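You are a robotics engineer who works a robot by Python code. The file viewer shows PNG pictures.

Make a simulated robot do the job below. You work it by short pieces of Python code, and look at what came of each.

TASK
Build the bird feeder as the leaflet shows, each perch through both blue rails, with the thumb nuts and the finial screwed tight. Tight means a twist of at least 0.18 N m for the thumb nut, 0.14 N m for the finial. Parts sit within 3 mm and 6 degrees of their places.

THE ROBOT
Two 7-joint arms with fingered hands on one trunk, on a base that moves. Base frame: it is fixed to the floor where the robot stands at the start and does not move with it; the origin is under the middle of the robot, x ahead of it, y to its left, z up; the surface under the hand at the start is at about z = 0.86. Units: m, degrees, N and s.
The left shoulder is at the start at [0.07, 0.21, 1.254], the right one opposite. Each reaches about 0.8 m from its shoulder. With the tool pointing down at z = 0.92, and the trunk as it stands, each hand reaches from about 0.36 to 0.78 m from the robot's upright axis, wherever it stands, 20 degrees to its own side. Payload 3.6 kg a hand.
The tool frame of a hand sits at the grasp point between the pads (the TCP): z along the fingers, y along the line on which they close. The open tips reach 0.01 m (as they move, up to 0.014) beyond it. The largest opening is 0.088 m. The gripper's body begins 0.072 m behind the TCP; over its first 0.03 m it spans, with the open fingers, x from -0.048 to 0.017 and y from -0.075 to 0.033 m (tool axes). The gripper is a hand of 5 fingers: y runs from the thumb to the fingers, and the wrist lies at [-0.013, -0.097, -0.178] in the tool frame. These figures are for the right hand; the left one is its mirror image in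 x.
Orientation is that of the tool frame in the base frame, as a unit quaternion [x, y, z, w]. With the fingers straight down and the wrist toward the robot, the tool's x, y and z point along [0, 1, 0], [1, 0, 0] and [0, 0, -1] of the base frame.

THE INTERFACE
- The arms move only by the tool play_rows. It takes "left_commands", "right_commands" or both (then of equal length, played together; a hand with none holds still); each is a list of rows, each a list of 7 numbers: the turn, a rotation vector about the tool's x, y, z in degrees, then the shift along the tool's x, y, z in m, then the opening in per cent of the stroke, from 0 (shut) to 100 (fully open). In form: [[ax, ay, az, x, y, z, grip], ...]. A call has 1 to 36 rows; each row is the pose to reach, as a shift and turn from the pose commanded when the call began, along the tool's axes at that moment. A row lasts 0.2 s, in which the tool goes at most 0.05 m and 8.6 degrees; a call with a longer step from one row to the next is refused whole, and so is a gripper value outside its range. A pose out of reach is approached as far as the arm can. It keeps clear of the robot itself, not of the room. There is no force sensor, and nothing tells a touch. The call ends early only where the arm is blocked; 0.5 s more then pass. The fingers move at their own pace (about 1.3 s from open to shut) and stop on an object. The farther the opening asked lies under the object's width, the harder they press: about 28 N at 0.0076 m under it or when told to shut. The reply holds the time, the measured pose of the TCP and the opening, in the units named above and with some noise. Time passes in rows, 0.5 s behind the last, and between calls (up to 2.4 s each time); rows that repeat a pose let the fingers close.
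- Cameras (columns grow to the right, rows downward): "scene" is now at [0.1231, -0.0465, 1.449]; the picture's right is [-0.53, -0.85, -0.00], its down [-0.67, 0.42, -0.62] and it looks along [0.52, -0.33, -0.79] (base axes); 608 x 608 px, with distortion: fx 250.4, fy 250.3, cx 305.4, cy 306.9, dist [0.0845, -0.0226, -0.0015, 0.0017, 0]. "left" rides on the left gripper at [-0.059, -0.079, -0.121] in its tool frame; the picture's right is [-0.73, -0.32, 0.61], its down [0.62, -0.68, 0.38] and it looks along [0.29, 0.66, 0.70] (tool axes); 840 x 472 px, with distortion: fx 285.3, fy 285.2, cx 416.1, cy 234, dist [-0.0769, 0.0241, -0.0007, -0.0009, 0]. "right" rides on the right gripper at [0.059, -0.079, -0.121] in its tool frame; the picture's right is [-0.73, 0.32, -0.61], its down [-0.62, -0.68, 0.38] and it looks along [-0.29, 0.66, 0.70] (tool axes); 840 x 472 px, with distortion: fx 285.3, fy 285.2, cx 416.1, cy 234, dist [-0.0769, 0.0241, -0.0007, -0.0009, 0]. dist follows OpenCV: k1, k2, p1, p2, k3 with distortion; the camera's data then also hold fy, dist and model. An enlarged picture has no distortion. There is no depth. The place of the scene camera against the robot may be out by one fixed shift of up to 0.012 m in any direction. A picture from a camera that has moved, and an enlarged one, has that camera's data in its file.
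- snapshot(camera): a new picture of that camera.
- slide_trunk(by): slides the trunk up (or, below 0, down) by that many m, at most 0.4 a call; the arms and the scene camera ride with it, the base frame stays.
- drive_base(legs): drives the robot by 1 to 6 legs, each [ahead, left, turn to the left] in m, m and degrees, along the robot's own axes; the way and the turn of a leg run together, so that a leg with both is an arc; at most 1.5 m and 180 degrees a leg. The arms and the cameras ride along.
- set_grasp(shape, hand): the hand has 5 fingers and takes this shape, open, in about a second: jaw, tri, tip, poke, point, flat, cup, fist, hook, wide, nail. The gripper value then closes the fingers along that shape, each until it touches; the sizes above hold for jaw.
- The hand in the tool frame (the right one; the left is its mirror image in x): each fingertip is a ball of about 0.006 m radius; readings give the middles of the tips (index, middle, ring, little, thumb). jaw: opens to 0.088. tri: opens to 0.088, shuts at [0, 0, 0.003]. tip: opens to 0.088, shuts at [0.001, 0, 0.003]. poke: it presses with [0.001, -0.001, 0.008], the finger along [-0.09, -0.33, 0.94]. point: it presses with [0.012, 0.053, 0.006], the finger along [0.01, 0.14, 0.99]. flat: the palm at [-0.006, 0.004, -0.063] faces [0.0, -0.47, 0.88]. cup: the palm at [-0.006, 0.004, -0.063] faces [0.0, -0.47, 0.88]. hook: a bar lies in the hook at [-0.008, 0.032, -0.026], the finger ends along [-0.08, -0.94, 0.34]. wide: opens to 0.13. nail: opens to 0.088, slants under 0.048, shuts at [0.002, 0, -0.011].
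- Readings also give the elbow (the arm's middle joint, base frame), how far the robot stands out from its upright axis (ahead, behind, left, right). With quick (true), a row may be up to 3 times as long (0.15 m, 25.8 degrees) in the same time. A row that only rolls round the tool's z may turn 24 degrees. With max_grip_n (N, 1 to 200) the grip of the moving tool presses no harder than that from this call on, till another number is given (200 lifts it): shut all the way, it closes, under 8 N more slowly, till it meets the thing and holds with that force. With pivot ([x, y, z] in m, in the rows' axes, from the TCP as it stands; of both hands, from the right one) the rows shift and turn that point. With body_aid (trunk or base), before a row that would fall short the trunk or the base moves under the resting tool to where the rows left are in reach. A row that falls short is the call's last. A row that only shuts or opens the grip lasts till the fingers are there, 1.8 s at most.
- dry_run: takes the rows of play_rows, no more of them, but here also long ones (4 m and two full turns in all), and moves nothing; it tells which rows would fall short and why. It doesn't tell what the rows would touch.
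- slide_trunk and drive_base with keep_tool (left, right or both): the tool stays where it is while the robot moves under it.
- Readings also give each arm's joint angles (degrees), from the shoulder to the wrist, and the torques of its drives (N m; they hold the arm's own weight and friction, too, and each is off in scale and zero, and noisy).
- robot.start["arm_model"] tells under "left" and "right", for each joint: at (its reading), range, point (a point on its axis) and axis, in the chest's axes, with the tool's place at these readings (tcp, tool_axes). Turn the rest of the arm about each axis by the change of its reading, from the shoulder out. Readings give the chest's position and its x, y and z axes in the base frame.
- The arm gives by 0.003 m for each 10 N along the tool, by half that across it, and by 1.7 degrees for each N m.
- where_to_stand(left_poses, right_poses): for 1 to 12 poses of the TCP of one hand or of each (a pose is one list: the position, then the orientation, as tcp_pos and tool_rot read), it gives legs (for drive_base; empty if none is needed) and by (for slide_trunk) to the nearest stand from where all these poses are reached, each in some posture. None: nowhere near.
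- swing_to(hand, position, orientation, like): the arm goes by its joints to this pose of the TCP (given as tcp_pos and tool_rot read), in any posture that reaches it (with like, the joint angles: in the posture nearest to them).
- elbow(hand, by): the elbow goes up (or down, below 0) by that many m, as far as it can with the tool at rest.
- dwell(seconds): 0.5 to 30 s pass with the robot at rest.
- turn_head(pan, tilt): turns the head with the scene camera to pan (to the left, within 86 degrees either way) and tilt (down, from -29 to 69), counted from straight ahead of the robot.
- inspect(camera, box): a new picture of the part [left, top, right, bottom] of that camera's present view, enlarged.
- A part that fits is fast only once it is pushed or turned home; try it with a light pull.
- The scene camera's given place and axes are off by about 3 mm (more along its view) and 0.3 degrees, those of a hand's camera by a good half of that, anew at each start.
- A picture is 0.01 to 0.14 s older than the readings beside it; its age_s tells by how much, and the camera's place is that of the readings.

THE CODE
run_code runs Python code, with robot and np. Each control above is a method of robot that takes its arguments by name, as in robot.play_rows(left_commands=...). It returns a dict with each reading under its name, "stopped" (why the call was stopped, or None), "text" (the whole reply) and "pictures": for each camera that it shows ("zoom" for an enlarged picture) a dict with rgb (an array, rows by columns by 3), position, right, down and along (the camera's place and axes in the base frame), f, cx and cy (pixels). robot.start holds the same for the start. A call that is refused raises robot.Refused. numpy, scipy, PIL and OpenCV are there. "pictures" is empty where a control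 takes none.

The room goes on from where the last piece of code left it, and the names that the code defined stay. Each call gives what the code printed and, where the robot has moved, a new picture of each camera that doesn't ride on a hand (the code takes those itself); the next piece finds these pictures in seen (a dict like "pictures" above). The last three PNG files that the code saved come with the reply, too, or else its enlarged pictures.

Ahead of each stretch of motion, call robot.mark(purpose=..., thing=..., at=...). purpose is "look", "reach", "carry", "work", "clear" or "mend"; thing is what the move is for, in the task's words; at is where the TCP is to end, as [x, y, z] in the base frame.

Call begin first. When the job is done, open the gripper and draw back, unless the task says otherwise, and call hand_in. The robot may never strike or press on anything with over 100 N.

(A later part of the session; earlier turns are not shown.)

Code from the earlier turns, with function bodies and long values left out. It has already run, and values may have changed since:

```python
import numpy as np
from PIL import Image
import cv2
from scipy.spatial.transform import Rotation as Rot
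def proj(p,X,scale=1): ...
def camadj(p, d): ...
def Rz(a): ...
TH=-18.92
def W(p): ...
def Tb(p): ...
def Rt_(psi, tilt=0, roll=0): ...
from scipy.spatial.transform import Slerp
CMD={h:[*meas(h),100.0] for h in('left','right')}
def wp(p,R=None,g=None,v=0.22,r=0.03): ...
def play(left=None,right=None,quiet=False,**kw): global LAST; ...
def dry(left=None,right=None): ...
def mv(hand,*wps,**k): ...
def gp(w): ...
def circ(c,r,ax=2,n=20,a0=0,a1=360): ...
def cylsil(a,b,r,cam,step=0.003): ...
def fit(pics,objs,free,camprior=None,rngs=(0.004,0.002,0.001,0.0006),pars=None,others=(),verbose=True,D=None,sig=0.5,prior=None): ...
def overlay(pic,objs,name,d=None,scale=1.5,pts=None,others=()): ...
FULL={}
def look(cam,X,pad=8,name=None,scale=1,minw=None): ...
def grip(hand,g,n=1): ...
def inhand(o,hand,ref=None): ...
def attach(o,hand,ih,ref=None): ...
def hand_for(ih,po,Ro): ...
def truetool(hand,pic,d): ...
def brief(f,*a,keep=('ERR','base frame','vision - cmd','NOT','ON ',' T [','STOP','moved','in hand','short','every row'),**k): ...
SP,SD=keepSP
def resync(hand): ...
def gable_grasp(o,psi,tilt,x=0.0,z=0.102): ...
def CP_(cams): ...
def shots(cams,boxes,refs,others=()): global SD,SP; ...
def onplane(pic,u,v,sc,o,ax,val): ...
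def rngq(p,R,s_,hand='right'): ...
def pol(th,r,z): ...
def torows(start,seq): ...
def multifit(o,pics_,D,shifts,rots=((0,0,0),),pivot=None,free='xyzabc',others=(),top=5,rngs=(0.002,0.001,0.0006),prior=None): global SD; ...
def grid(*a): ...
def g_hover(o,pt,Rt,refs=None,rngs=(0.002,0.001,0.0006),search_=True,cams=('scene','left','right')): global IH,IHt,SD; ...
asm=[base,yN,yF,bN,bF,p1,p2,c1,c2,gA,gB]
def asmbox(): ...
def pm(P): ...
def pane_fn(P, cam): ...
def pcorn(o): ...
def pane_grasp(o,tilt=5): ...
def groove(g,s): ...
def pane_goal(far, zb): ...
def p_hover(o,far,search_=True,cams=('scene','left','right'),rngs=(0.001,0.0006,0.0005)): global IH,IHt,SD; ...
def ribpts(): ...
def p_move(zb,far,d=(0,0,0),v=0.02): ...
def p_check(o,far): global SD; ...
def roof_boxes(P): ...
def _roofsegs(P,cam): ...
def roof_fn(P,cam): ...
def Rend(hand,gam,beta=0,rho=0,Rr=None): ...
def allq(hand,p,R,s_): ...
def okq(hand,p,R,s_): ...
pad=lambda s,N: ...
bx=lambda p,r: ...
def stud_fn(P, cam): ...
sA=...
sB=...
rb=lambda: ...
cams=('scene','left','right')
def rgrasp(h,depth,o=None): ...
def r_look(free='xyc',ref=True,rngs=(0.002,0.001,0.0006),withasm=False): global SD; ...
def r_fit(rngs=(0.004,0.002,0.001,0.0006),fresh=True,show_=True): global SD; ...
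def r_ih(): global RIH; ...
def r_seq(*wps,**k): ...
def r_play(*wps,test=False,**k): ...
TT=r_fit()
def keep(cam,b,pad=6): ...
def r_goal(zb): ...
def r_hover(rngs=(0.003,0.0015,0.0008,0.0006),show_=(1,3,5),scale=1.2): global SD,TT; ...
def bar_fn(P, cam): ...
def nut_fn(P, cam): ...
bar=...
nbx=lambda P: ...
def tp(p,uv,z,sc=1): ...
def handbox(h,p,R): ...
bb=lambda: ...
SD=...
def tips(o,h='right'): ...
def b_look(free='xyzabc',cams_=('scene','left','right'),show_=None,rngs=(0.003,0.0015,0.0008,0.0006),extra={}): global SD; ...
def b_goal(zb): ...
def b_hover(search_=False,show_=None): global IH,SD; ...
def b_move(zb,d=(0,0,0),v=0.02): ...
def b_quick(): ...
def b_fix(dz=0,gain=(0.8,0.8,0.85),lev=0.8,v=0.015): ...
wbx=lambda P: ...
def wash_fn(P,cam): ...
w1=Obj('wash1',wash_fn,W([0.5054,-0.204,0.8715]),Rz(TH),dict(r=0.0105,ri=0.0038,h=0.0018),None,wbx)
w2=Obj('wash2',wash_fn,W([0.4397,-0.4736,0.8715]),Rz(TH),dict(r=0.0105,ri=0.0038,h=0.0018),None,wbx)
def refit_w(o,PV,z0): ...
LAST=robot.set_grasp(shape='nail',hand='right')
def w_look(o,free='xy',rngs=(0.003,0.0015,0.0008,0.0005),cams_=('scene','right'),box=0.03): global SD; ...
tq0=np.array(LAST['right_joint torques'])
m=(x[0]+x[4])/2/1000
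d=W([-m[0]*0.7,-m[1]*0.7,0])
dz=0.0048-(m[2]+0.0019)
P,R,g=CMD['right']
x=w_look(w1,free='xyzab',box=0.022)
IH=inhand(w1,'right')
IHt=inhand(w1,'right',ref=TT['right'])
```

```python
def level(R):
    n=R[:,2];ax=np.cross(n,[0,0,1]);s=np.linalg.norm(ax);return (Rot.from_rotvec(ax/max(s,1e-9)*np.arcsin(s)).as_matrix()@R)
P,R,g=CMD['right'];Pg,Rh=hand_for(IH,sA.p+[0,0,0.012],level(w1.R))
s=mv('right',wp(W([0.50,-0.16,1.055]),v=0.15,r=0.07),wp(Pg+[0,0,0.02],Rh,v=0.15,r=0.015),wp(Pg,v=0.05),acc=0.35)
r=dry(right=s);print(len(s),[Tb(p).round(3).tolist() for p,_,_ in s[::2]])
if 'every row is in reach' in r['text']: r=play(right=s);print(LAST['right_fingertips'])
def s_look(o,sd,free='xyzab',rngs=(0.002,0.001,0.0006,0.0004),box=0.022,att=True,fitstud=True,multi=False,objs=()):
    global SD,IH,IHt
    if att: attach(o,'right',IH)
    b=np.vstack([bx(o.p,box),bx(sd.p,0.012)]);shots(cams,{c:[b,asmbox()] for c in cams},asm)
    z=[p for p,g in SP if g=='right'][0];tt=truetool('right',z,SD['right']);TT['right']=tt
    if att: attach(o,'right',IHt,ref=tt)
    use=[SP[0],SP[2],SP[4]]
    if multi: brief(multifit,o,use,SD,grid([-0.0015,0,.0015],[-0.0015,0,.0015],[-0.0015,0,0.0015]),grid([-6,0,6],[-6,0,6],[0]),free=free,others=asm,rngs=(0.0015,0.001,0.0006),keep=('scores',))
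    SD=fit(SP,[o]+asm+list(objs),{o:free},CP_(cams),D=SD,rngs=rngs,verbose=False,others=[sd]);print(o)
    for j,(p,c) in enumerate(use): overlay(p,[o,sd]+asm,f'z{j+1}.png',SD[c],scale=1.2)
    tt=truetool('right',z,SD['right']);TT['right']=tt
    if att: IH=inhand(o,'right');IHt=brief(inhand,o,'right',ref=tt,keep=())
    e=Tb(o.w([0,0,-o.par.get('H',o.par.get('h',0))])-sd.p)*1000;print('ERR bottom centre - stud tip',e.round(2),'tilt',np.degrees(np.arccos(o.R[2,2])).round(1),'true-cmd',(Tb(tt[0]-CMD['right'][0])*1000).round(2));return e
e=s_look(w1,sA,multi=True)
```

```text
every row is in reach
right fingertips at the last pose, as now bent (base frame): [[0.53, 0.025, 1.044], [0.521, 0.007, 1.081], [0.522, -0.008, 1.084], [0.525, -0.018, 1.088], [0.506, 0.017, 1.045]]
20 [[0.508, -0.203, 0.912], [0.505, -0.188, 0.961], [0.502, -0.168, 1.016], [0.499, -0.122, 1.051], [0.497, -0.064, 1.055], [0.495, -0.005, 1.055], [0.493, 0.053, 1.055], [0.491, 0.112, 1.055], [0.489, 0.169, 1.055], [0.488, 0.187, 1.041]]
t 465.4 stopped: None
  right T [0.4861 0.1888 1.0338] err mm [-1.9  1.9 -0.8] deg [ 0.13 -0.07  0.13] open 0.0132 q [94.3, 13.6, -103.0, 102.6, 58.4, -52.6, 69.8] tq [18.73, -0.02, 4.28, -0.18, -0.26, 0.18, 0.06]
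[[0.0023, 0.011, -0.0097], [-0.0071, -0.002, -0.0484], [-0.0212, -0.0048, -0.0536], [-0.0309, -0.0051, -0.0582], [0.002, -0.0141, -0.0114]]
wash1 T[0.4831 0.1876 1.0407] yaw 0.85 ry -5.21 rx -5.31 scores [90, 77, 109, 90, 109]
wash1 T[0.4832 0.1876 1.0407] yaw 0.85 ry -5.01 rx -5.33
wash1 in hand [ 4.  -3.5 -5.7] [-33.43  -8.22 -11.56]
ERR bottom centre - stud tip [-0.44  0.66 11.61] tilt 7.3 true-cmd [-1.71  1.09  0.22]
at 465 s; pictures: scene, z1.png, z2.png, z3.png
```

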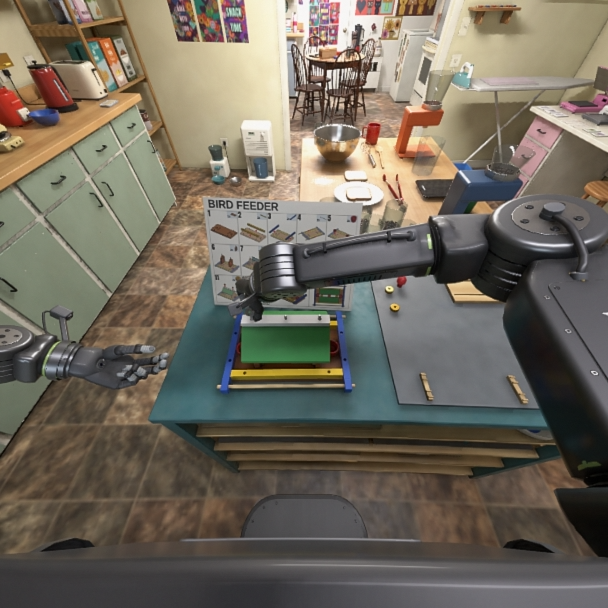

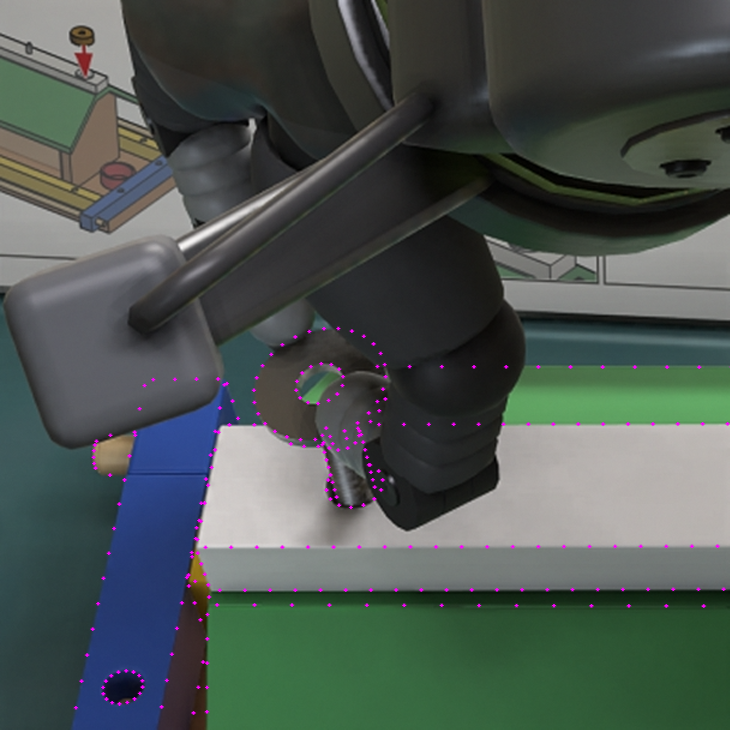

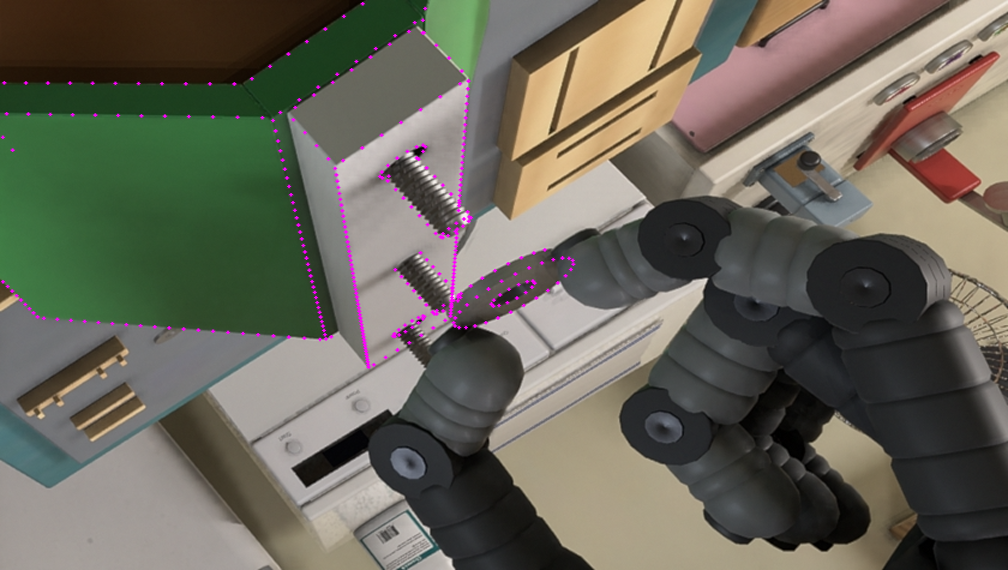

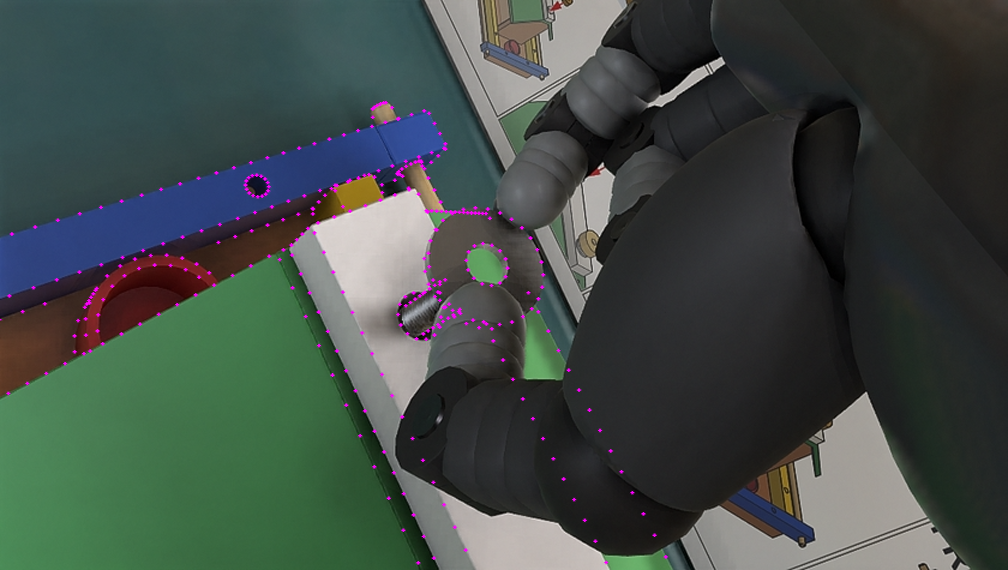

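```python
def s_move(o,sd,zb,d=(0,0),lev=1.0,v=0.03,gain=1.0):
    H=o.par.get('H',o.par.get('h'));R1=Slerp([0,1],Rot.from_matrix([o.R,level(o.R)]))(lev).as_matrix()
    b=o.w([0,0,-H]);t=sd.p+W([d[0],d[1],zb]);t[:2]=b[:2]+gain*(t-b)[:2];P,R=hand_for(IH,t+R1@[0,0,H],R1)
    s=mv('right',wp(P,R,v=v),wmax=25);r=play(right=s,quiet=True);print(len(s),'rows',r['stopped'])
s_move(w1,sA,0.0015);e=s_look(w1,sA)
```

```text
4 rows None
wash1 T[0.4837 0.1871 1.0306] yaw 0.61 ry -1.76 rx 0.39
wash1 in hand [ 4.4 -3.5 -5.6] [-33.08  -9.95 -11.22]
ERR bottom centre - stud tip [-0.06  0.34  1.46] tilt 1.8 true-cmd [-1.79  1.9   0.26]
at 467 s; pictures: scene, z1.png, z2.png, z3.png
```

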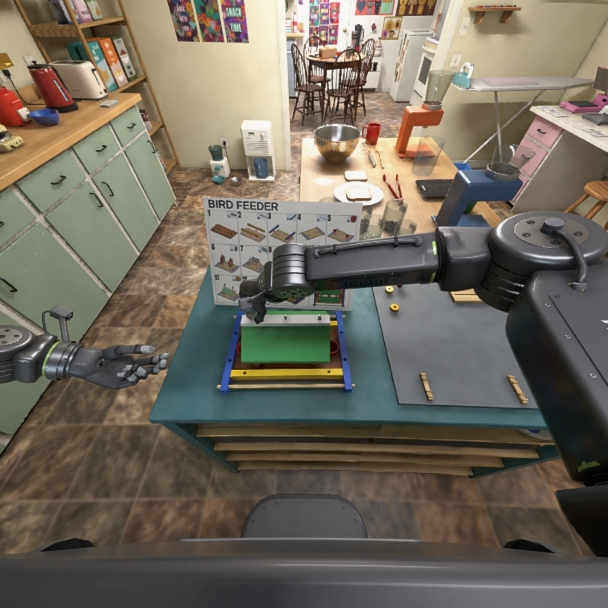

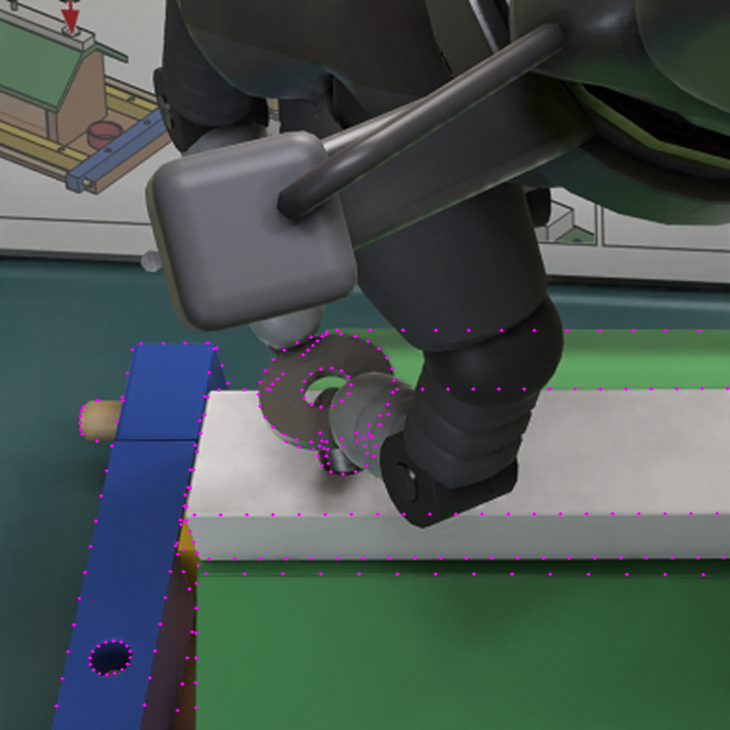

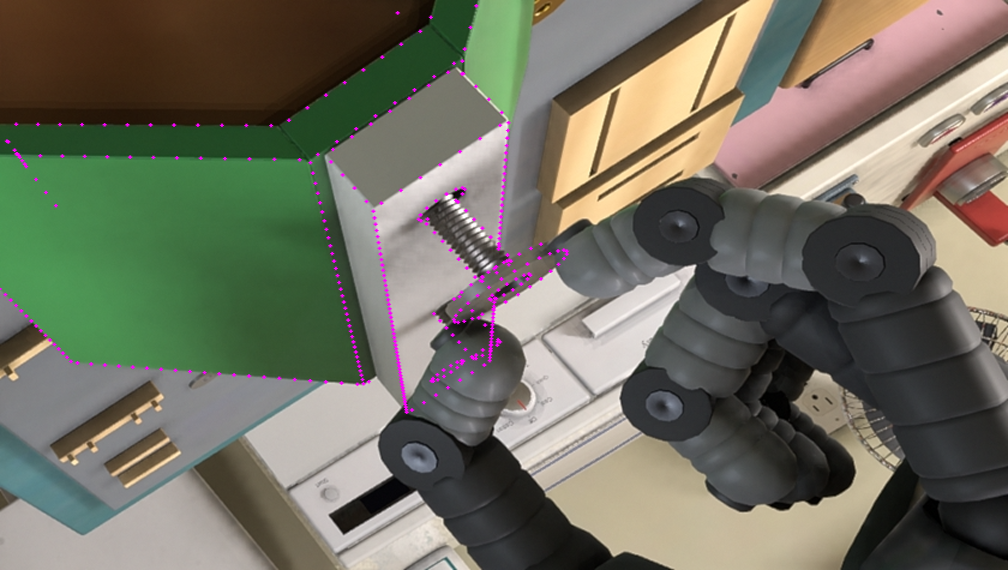

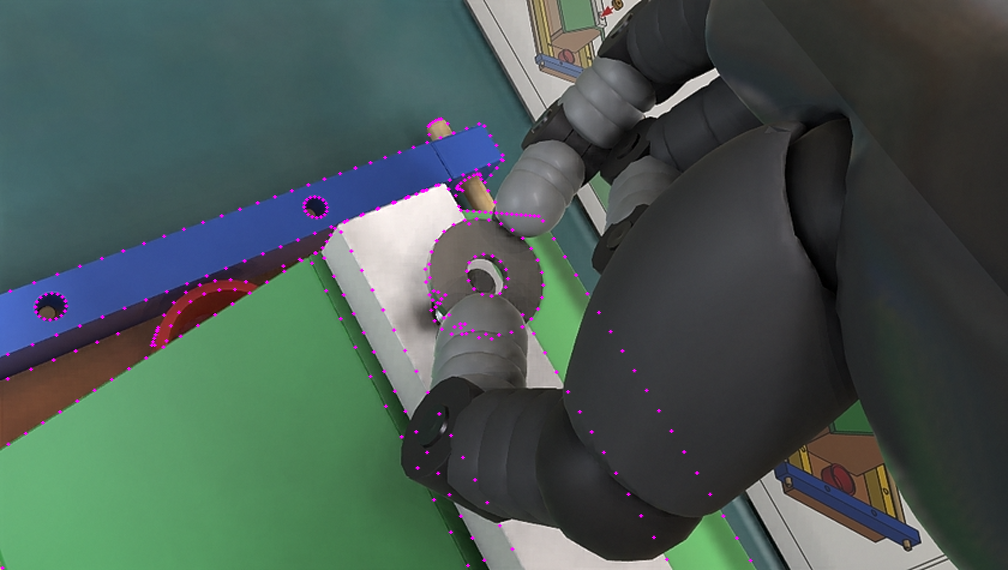

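```python
def close(sd,objs,r=0.009,cs=('scene','left','right')):
    out=[]
    for j,c in enumerate(cs):
        z=look(c,bx(sd.p,r),pad=2);out.append((z,c));cam=camadj(z,SD[c]);im=overlay(z,objs,None,SD[c],scale=1.2)
        X=sd.w(circ([0,0,0],0.0026,n=16)[0])
        for u,v in proj(cam,X,1.2): cv2.circle(im,(int(u*16),int(v*16)),24,(0,255,0),-1,cv2.LINE_AA,4)
        Image.fromarray(im).save(f'z{j+1}.png')
    return out
CL=close(sA,[w1])
```

```text
at 467 s; pictures: z1.png, z2.png, z3.png
```

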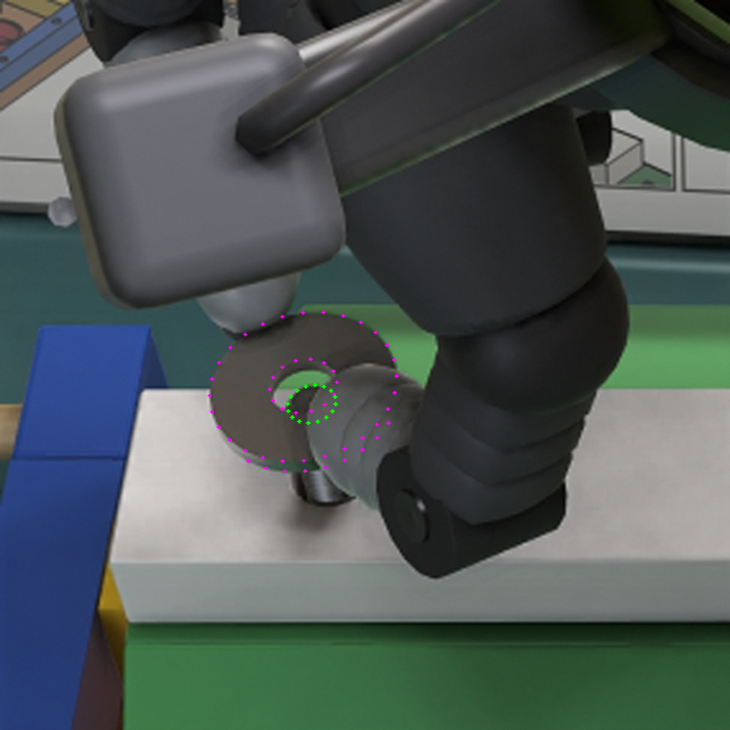

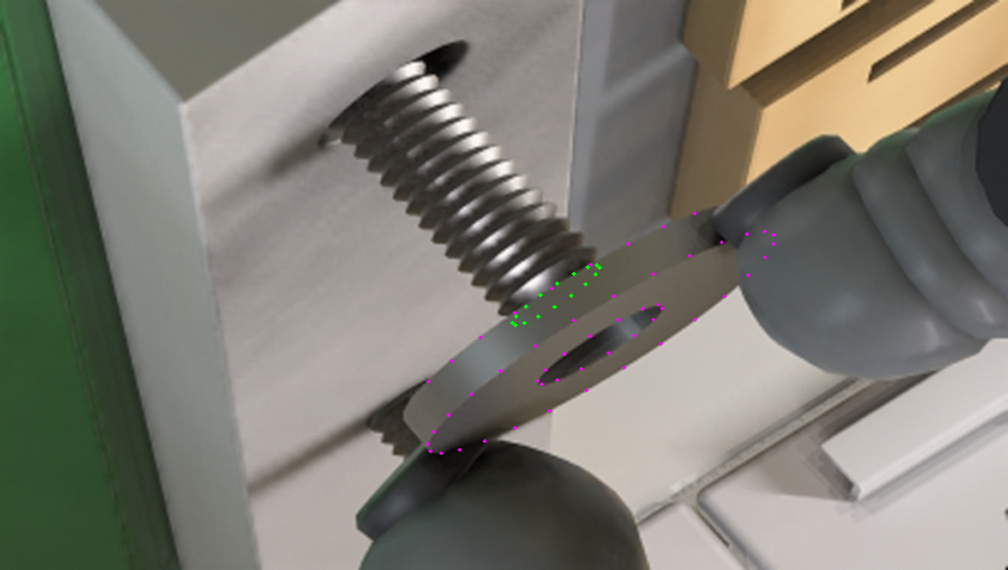

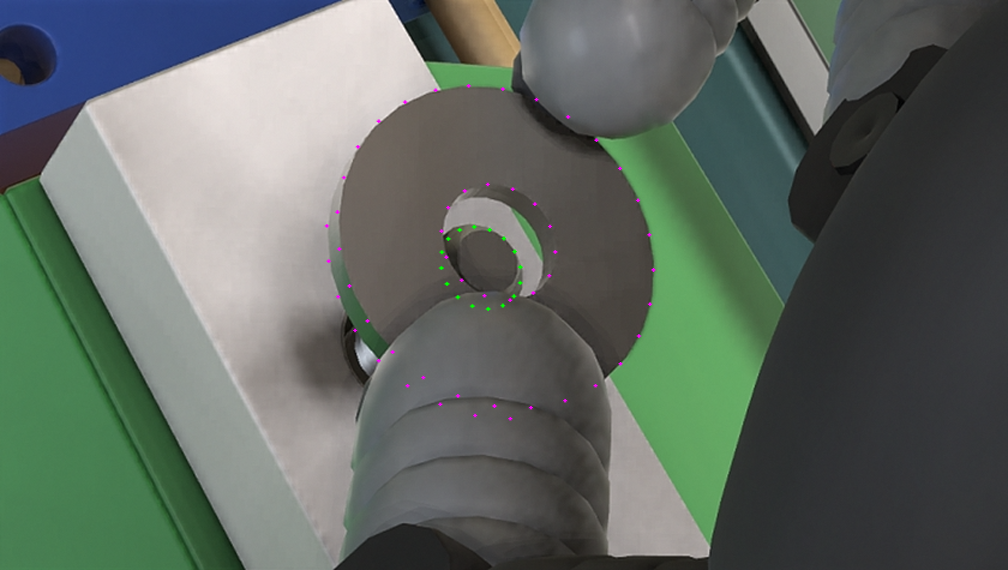

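```python
P,R,g=CMD['right'];r=play(right=mv('right',wp(P+W([0,-0.0002,-0.005]),v=0.015)),quiet=True);e=s_look(w1,sA)
```

```text
wash1 T[0.4842 0.1864 1.0248] yaw 0.69 ry -2.37 rx 0.36
wash1 in hand [ 3.5 -3.4 -5. ] [-32.87 -10.53 -11.29]
ERR bottom centre - stud tip [ 0.43 -0.4  -4.26] tilt 2.4 true-cmd [-1.32  1.39 -0.39]
at 468 s; pictures: scene, z1.png, z2.png, z3.png
```

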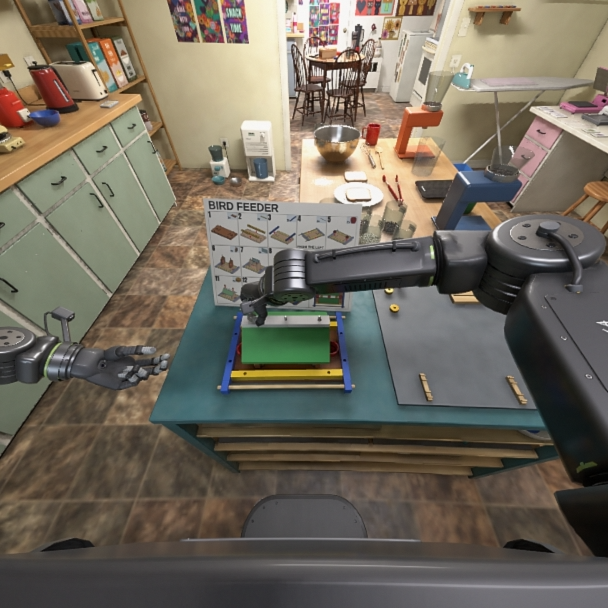

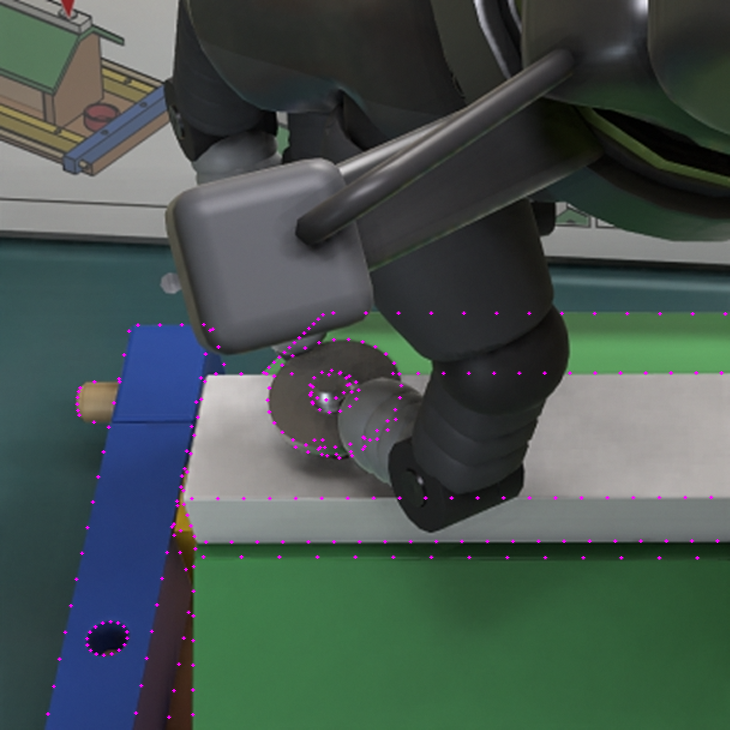

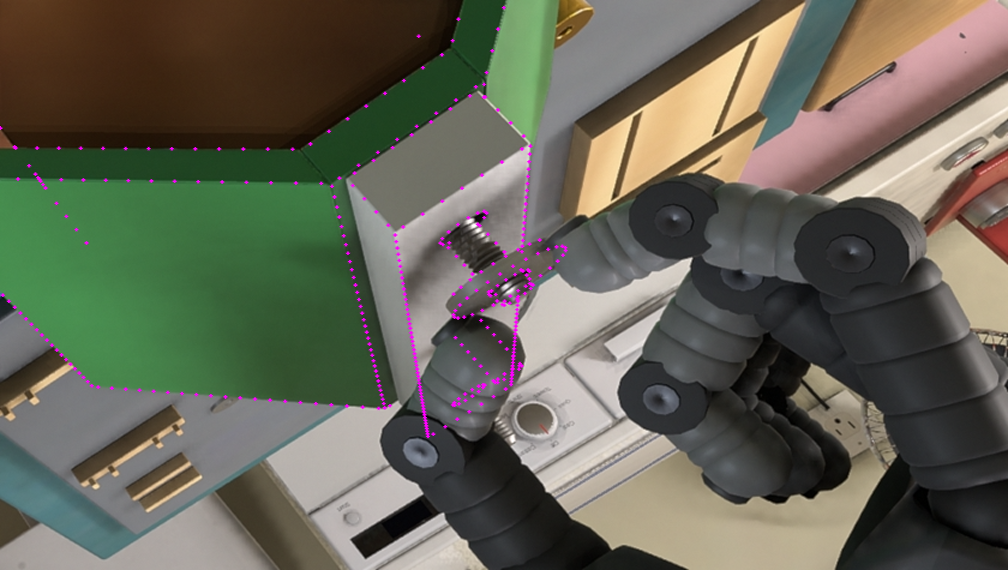

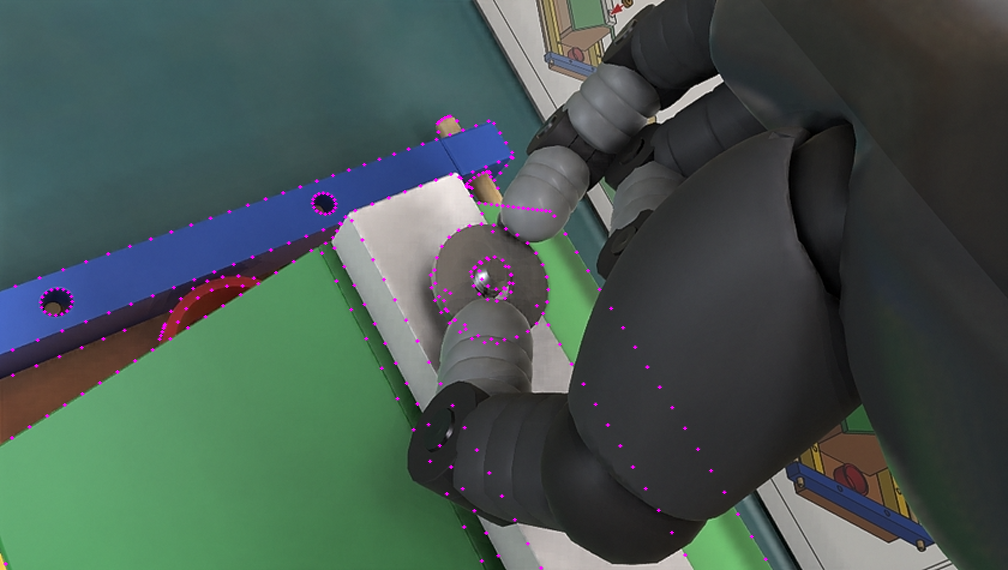

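```python
P,R,g=CMD['right'];r=play(right=mv('right',wp(P+W([-0.0002,0.0002,-0.007]),v=0.02)),quiet=True)
robot.mark(purpose="clear",thing="washer",at=[float(x) for x in CMD['right'][0]+[0,0,0.04]])
r=play(right=grip('right',gp(0.031),1),quiet=True);print(LAST['right_opening'])
w1.p=np.r_[sA.p[:2],bar.p[2]+0.0019];w1.R=Rz(TH);e=s_look(w1,sA,att=False)
```

```text
0.0299
wash1 T[0.4844 0.1865 1.0159] yaw 0.02 ry 0.12 rx -0.47
ERR bottom centre - stud tip [  0.64  -0.34 -13.2 ] tilt 0.5 true-cmd [-0.76  0.96  0.02]
at 470 s; pictures: scene, z1.png, z2.png, z3.png
```

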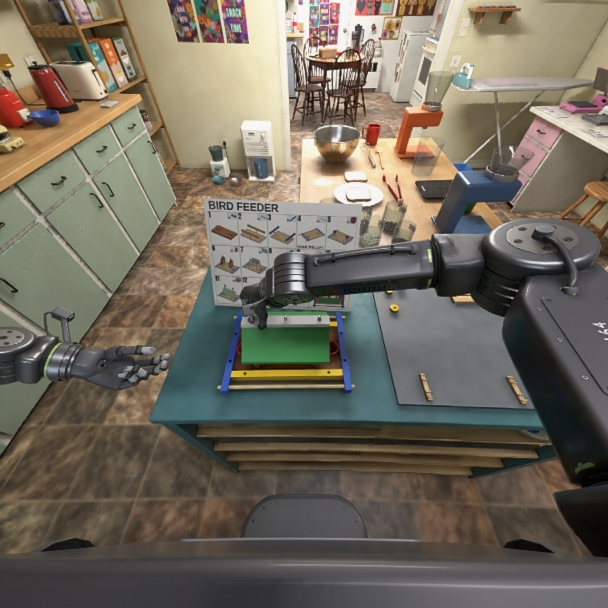

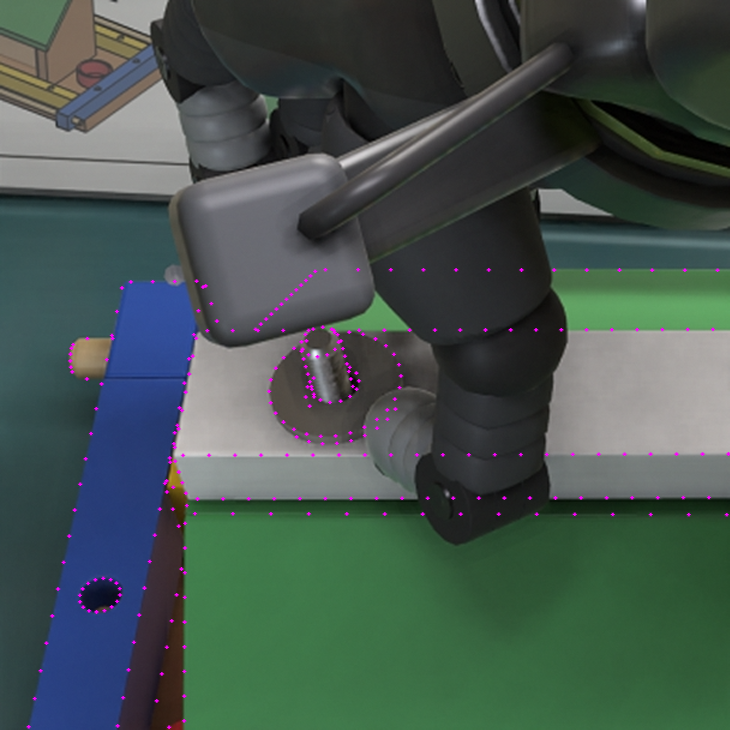

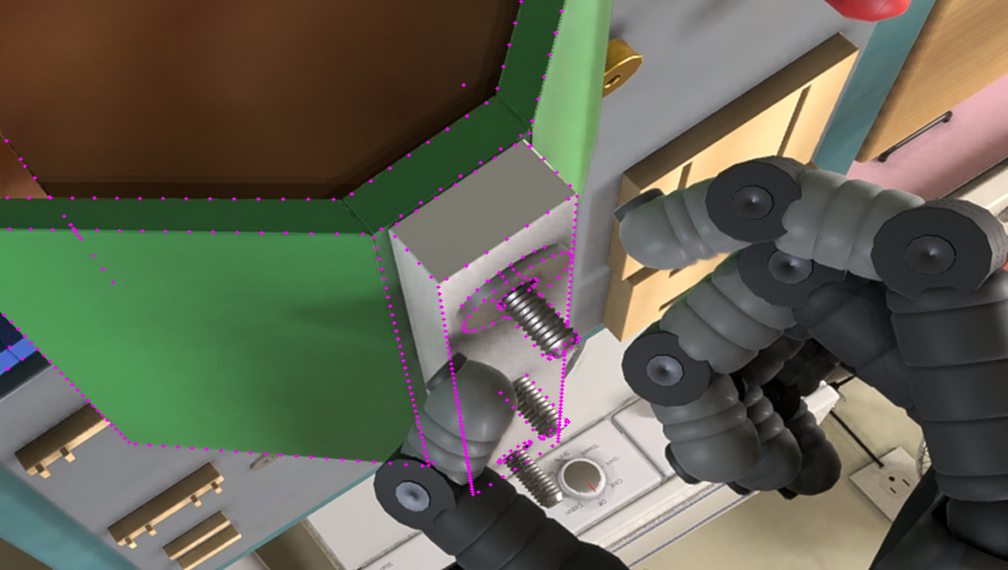

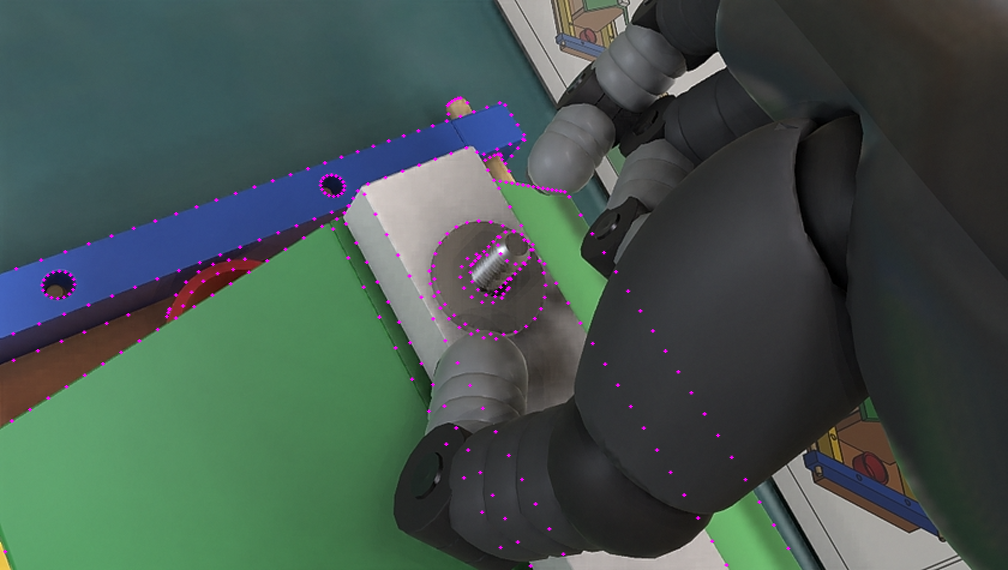

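```python
def stud_fn(P,cam): # origin: centre of the flat tip
    return cylsil([0,0,-P['L']],[0,0,-0.0015],P['r'],cam,0.001)+([circ([0,0,0],P['rt'],n=14)] if cam[2]>0.01 else [])
for o in(sA,sB): o.fn=stud_fn;o.par=dict(r=0.0027,rt=0.0021,L=0.010);o.p=o.p+[0,0,0.0007];o.R=Rz(TH)
def stud_fit(sd,others=(),cs=('scene','left','right'),pars=None):
    CL=[(look(c,bx(sd.p,0.009),pad=2),c) for c in cs]
    fit(CL,[sd],{sd:'xyz'},D=SD,rngs=(0.001,0.0006,0.0004),others=others,pars=pars,verbose=False,prior={sd:[.002,.002,.002,1,1,1]});print(sd,sd.par)
    for j,(z,c) in enumerate(CL): overlay(z,[sd],f'z{j+1}.png',SD[c],scale=1.1)
stud_fit(sA,pars={sA:['rt']})
f=FULL['scene'];print([tp(f,uv,0.88) for uv in((508,377),(524,403),(562,383),(573,401),(586,383),(597,401),(421,374),(430,400))])
```

```text
studA T[0.484  0.1867 1.0279] yaw 0.00 ry 0.00 rx 0.00 {'r': 0.0027, 'rt': np.float64(0.0020436081665604526), 'L': 0.01}
[array([ 0.4125, -0.3983,  0.88  ]), array([ 0.3532, -0.4003,  0.88  ]), array([ 0.3999, -0.5077,  0.88  ]), array([ 0.3594, -0.5041,  0.88  ]), array([ 0.4006, -0.5591,  0.88  ]), array([ 0.3601, -0.5535,  0.88  ]), array([ 0.4169, -0.203 ,  0.88  ]), array([ 0.3555, -0.2035,  0.88  ])]
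at 470 s; pictures: z1.png, z2.png, z3.png
```

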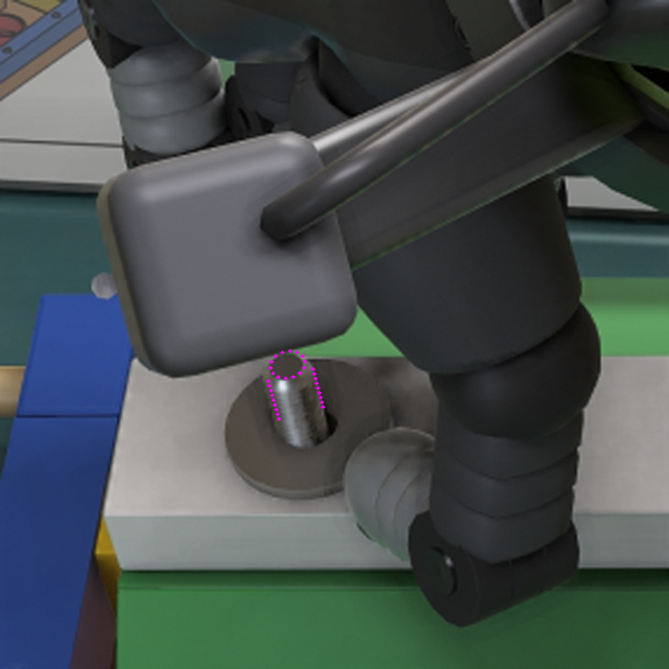

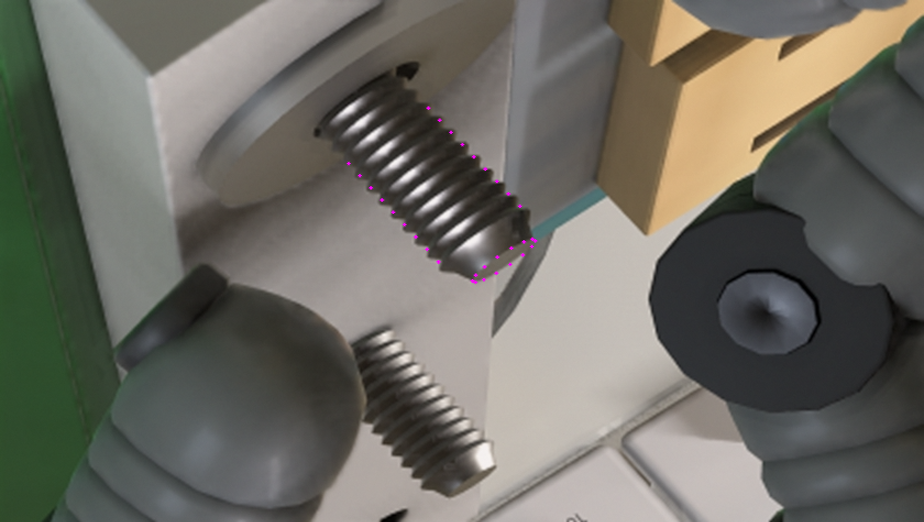

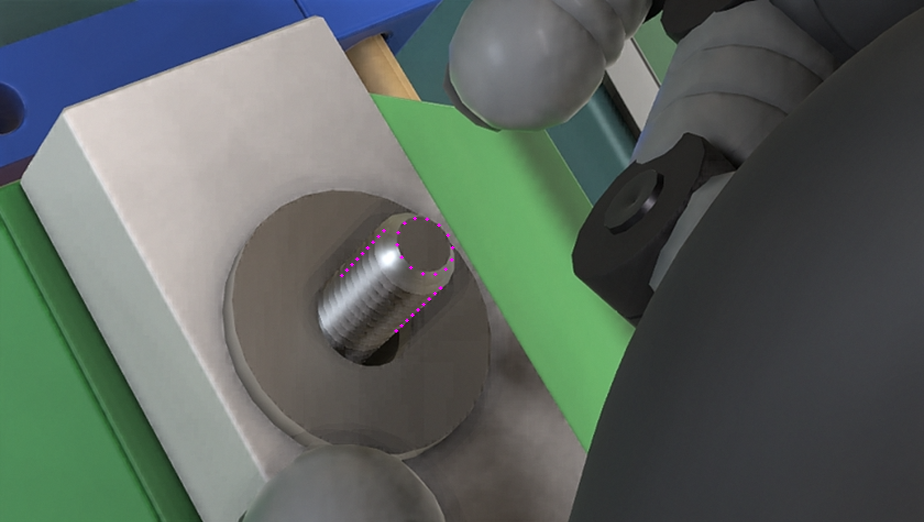

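```python
asm.append(w1)
resync('right');P,R,g=CMD['right'];Rw=Rt_(-10);tipm=np.array([0.0012,-0.0005,-0.011])
Pg=w2.p+[0,0,0.016]-Rw@tipm
s=mv('right',wp(P+[0,0,0.05],v=0.12,r=0.025),wp(W([0.51,-0.15,1.06]),Slerp([0,1],Rot.from_matrix([R,Rw]))(0.6).as_matrix(),r=0.1),wp(Pg+[0,0,0.05],Rw,r=0.03),wp(Pg,v=0.08))
r=dry(right=s);print(len(s),[Tb(p).round(3).tolist() for p,_,_ in s[::2]])
robot.mark(purpose="reach",thing="washer",at=[float(x) for x in w2.p+[0,0,-0.007]])
if 'every row is in reach' in r['text']: r=play(right=s);x=w_look(w2,box=0.03)
```

```text
every row is in reach
right fingertips at the last pose, as now bent (base frame): [[0.28, -0.599, 0.887], [0.255, -0.595, 0.916], [0.246, -0.606, 0.923], [0.241, -0.615, 0.929], [0.242, -0.579, 0.888]]
22 [[0.487, 0.188, 1.025], [0.489, 0.164, 1.062], [0.495, 0.078, 1.061], [0.5, -0.009, 1.061], [0.505, -0.095, 1.058], [0.5, -0.181, 1.043], [0.486, -0.261, 1.014], [0.469, -0.34, 0.982], [0.452, -0.419, 0.949], [0.441, -0.469, 0.918], [0.44, -0.474, 0.887]]
t 474.9 stopped: None
  right T [ 0.4367 -0.4744  0.8753] err mm [-3.1 -0.4 -1.3] deg [0.16 0.01 0.1 ] open 0.0299 q [77.9, 87.8, -116.4, 88.0, 69.7, -15.9, 28.3] tq [7.53, 3.41, 3.64, -0.87, -0.08, 0.35, 0.05]
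wash2 T[ 0.4389 -0.4727  0.8716] yaw 0.00 ry 0.00 rx 0.00
true-cmd [-3.81 -1.69 -0.35] tips (T) from wash2 [[18.5, -4.7, 14.8], [-6.5, -9.1, 44.0], [-12.5, -23.4, 50.8], [-13.8, -31.9, 56.9], [-24.6, 2.3, 15.8]]
at 475 s; pictures: scene, z1.png, z2.png
```

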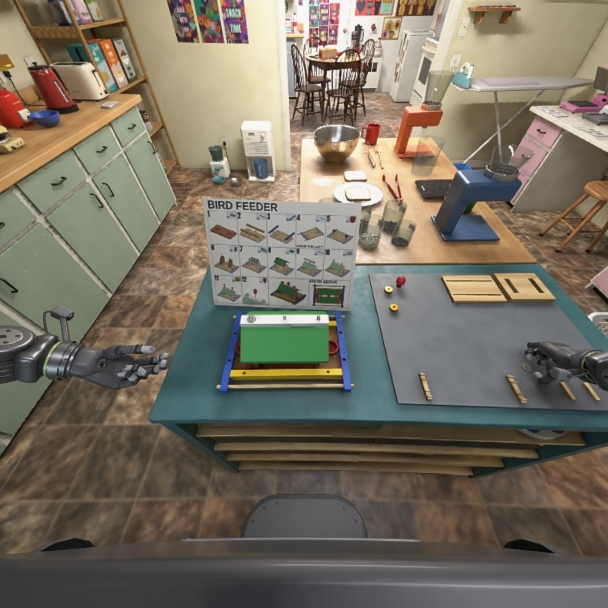

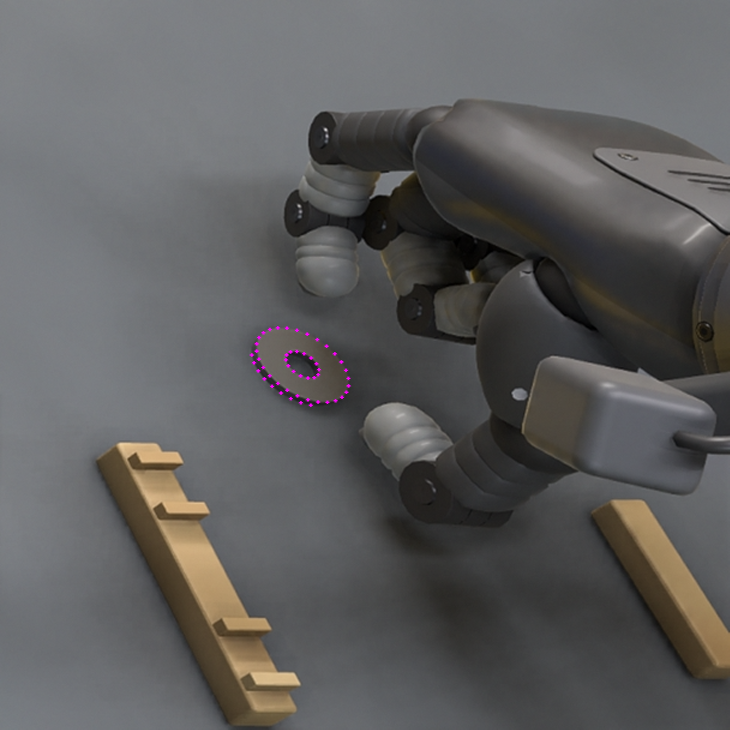

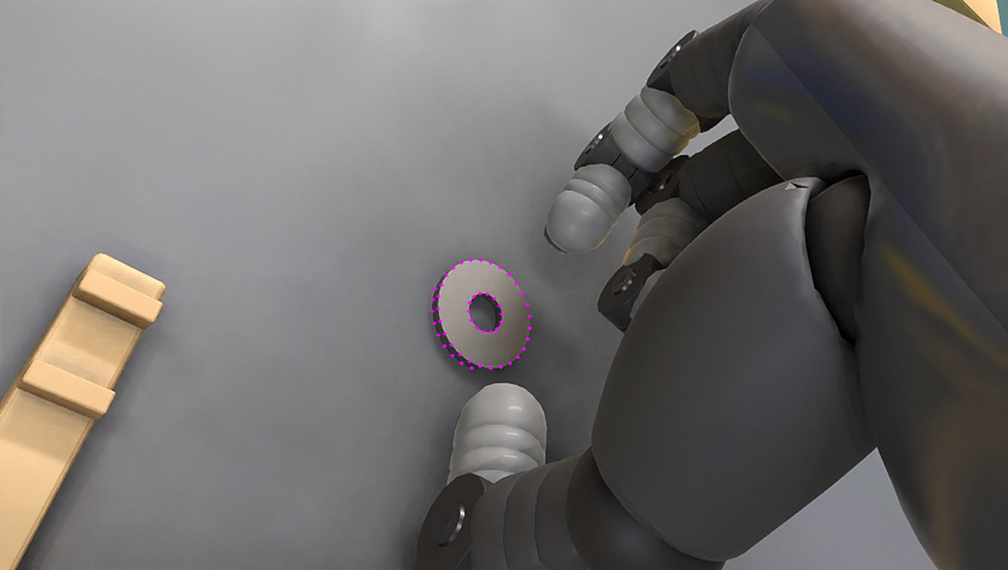

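```python
tq0=np.array(LAST['right_joint torques'])
m=(x[0]+x[4])/2/1000;P,R,g=CMD['right'];d=W([-m[0],-m[1]-0.0003,0]);dz=0.0047-(m[2]+0.0019)
play(right=mv('right',wp(P+d+[0,0,dz*0.45],v=0.03,r=0.002),wp(P+d+[0,0,dz],v=0.018)),quiet=True);x=w_look(w2,box=0.028);print(np.array(LAST['right_joint torques'])-tq0,LAST['right_fingertips'])
print('washer in true tool',(TT['right'][1].T@(w2.p-TT['right'][0])*1000).round(2))
```

```text
wash2 T[ 0.4389 -0.4725  0.8716] yaw 0.00 ry 0.00 rx 0.00
true-cmd [-3.4  -1.12  0.66] tips (T) from wash2 [[21.9, -4.3, 4.3], [-3.1, -7.7, 32.6], [-9.0, -22.0, 39.4], [-10.3, -30.5, 45.4], [-21.1, 3.6, 4.3]]
[-0.72  0.31 -0.66  0.02 -0.02 -0.21 -0.01] [[0.0012, 0.0214, -0.0112], [-0.0065, -0.0026, -0.0394], [-0.0216, -0.006, -0.0462], [-0.0302, -0.0058, -0.0523], [0.0015, -0.0223, -0.0111]]
washer in true tool [ 1.61 -0.87 -6.84]
at 476 s; pictures: scene, z1.png, z2.png
```

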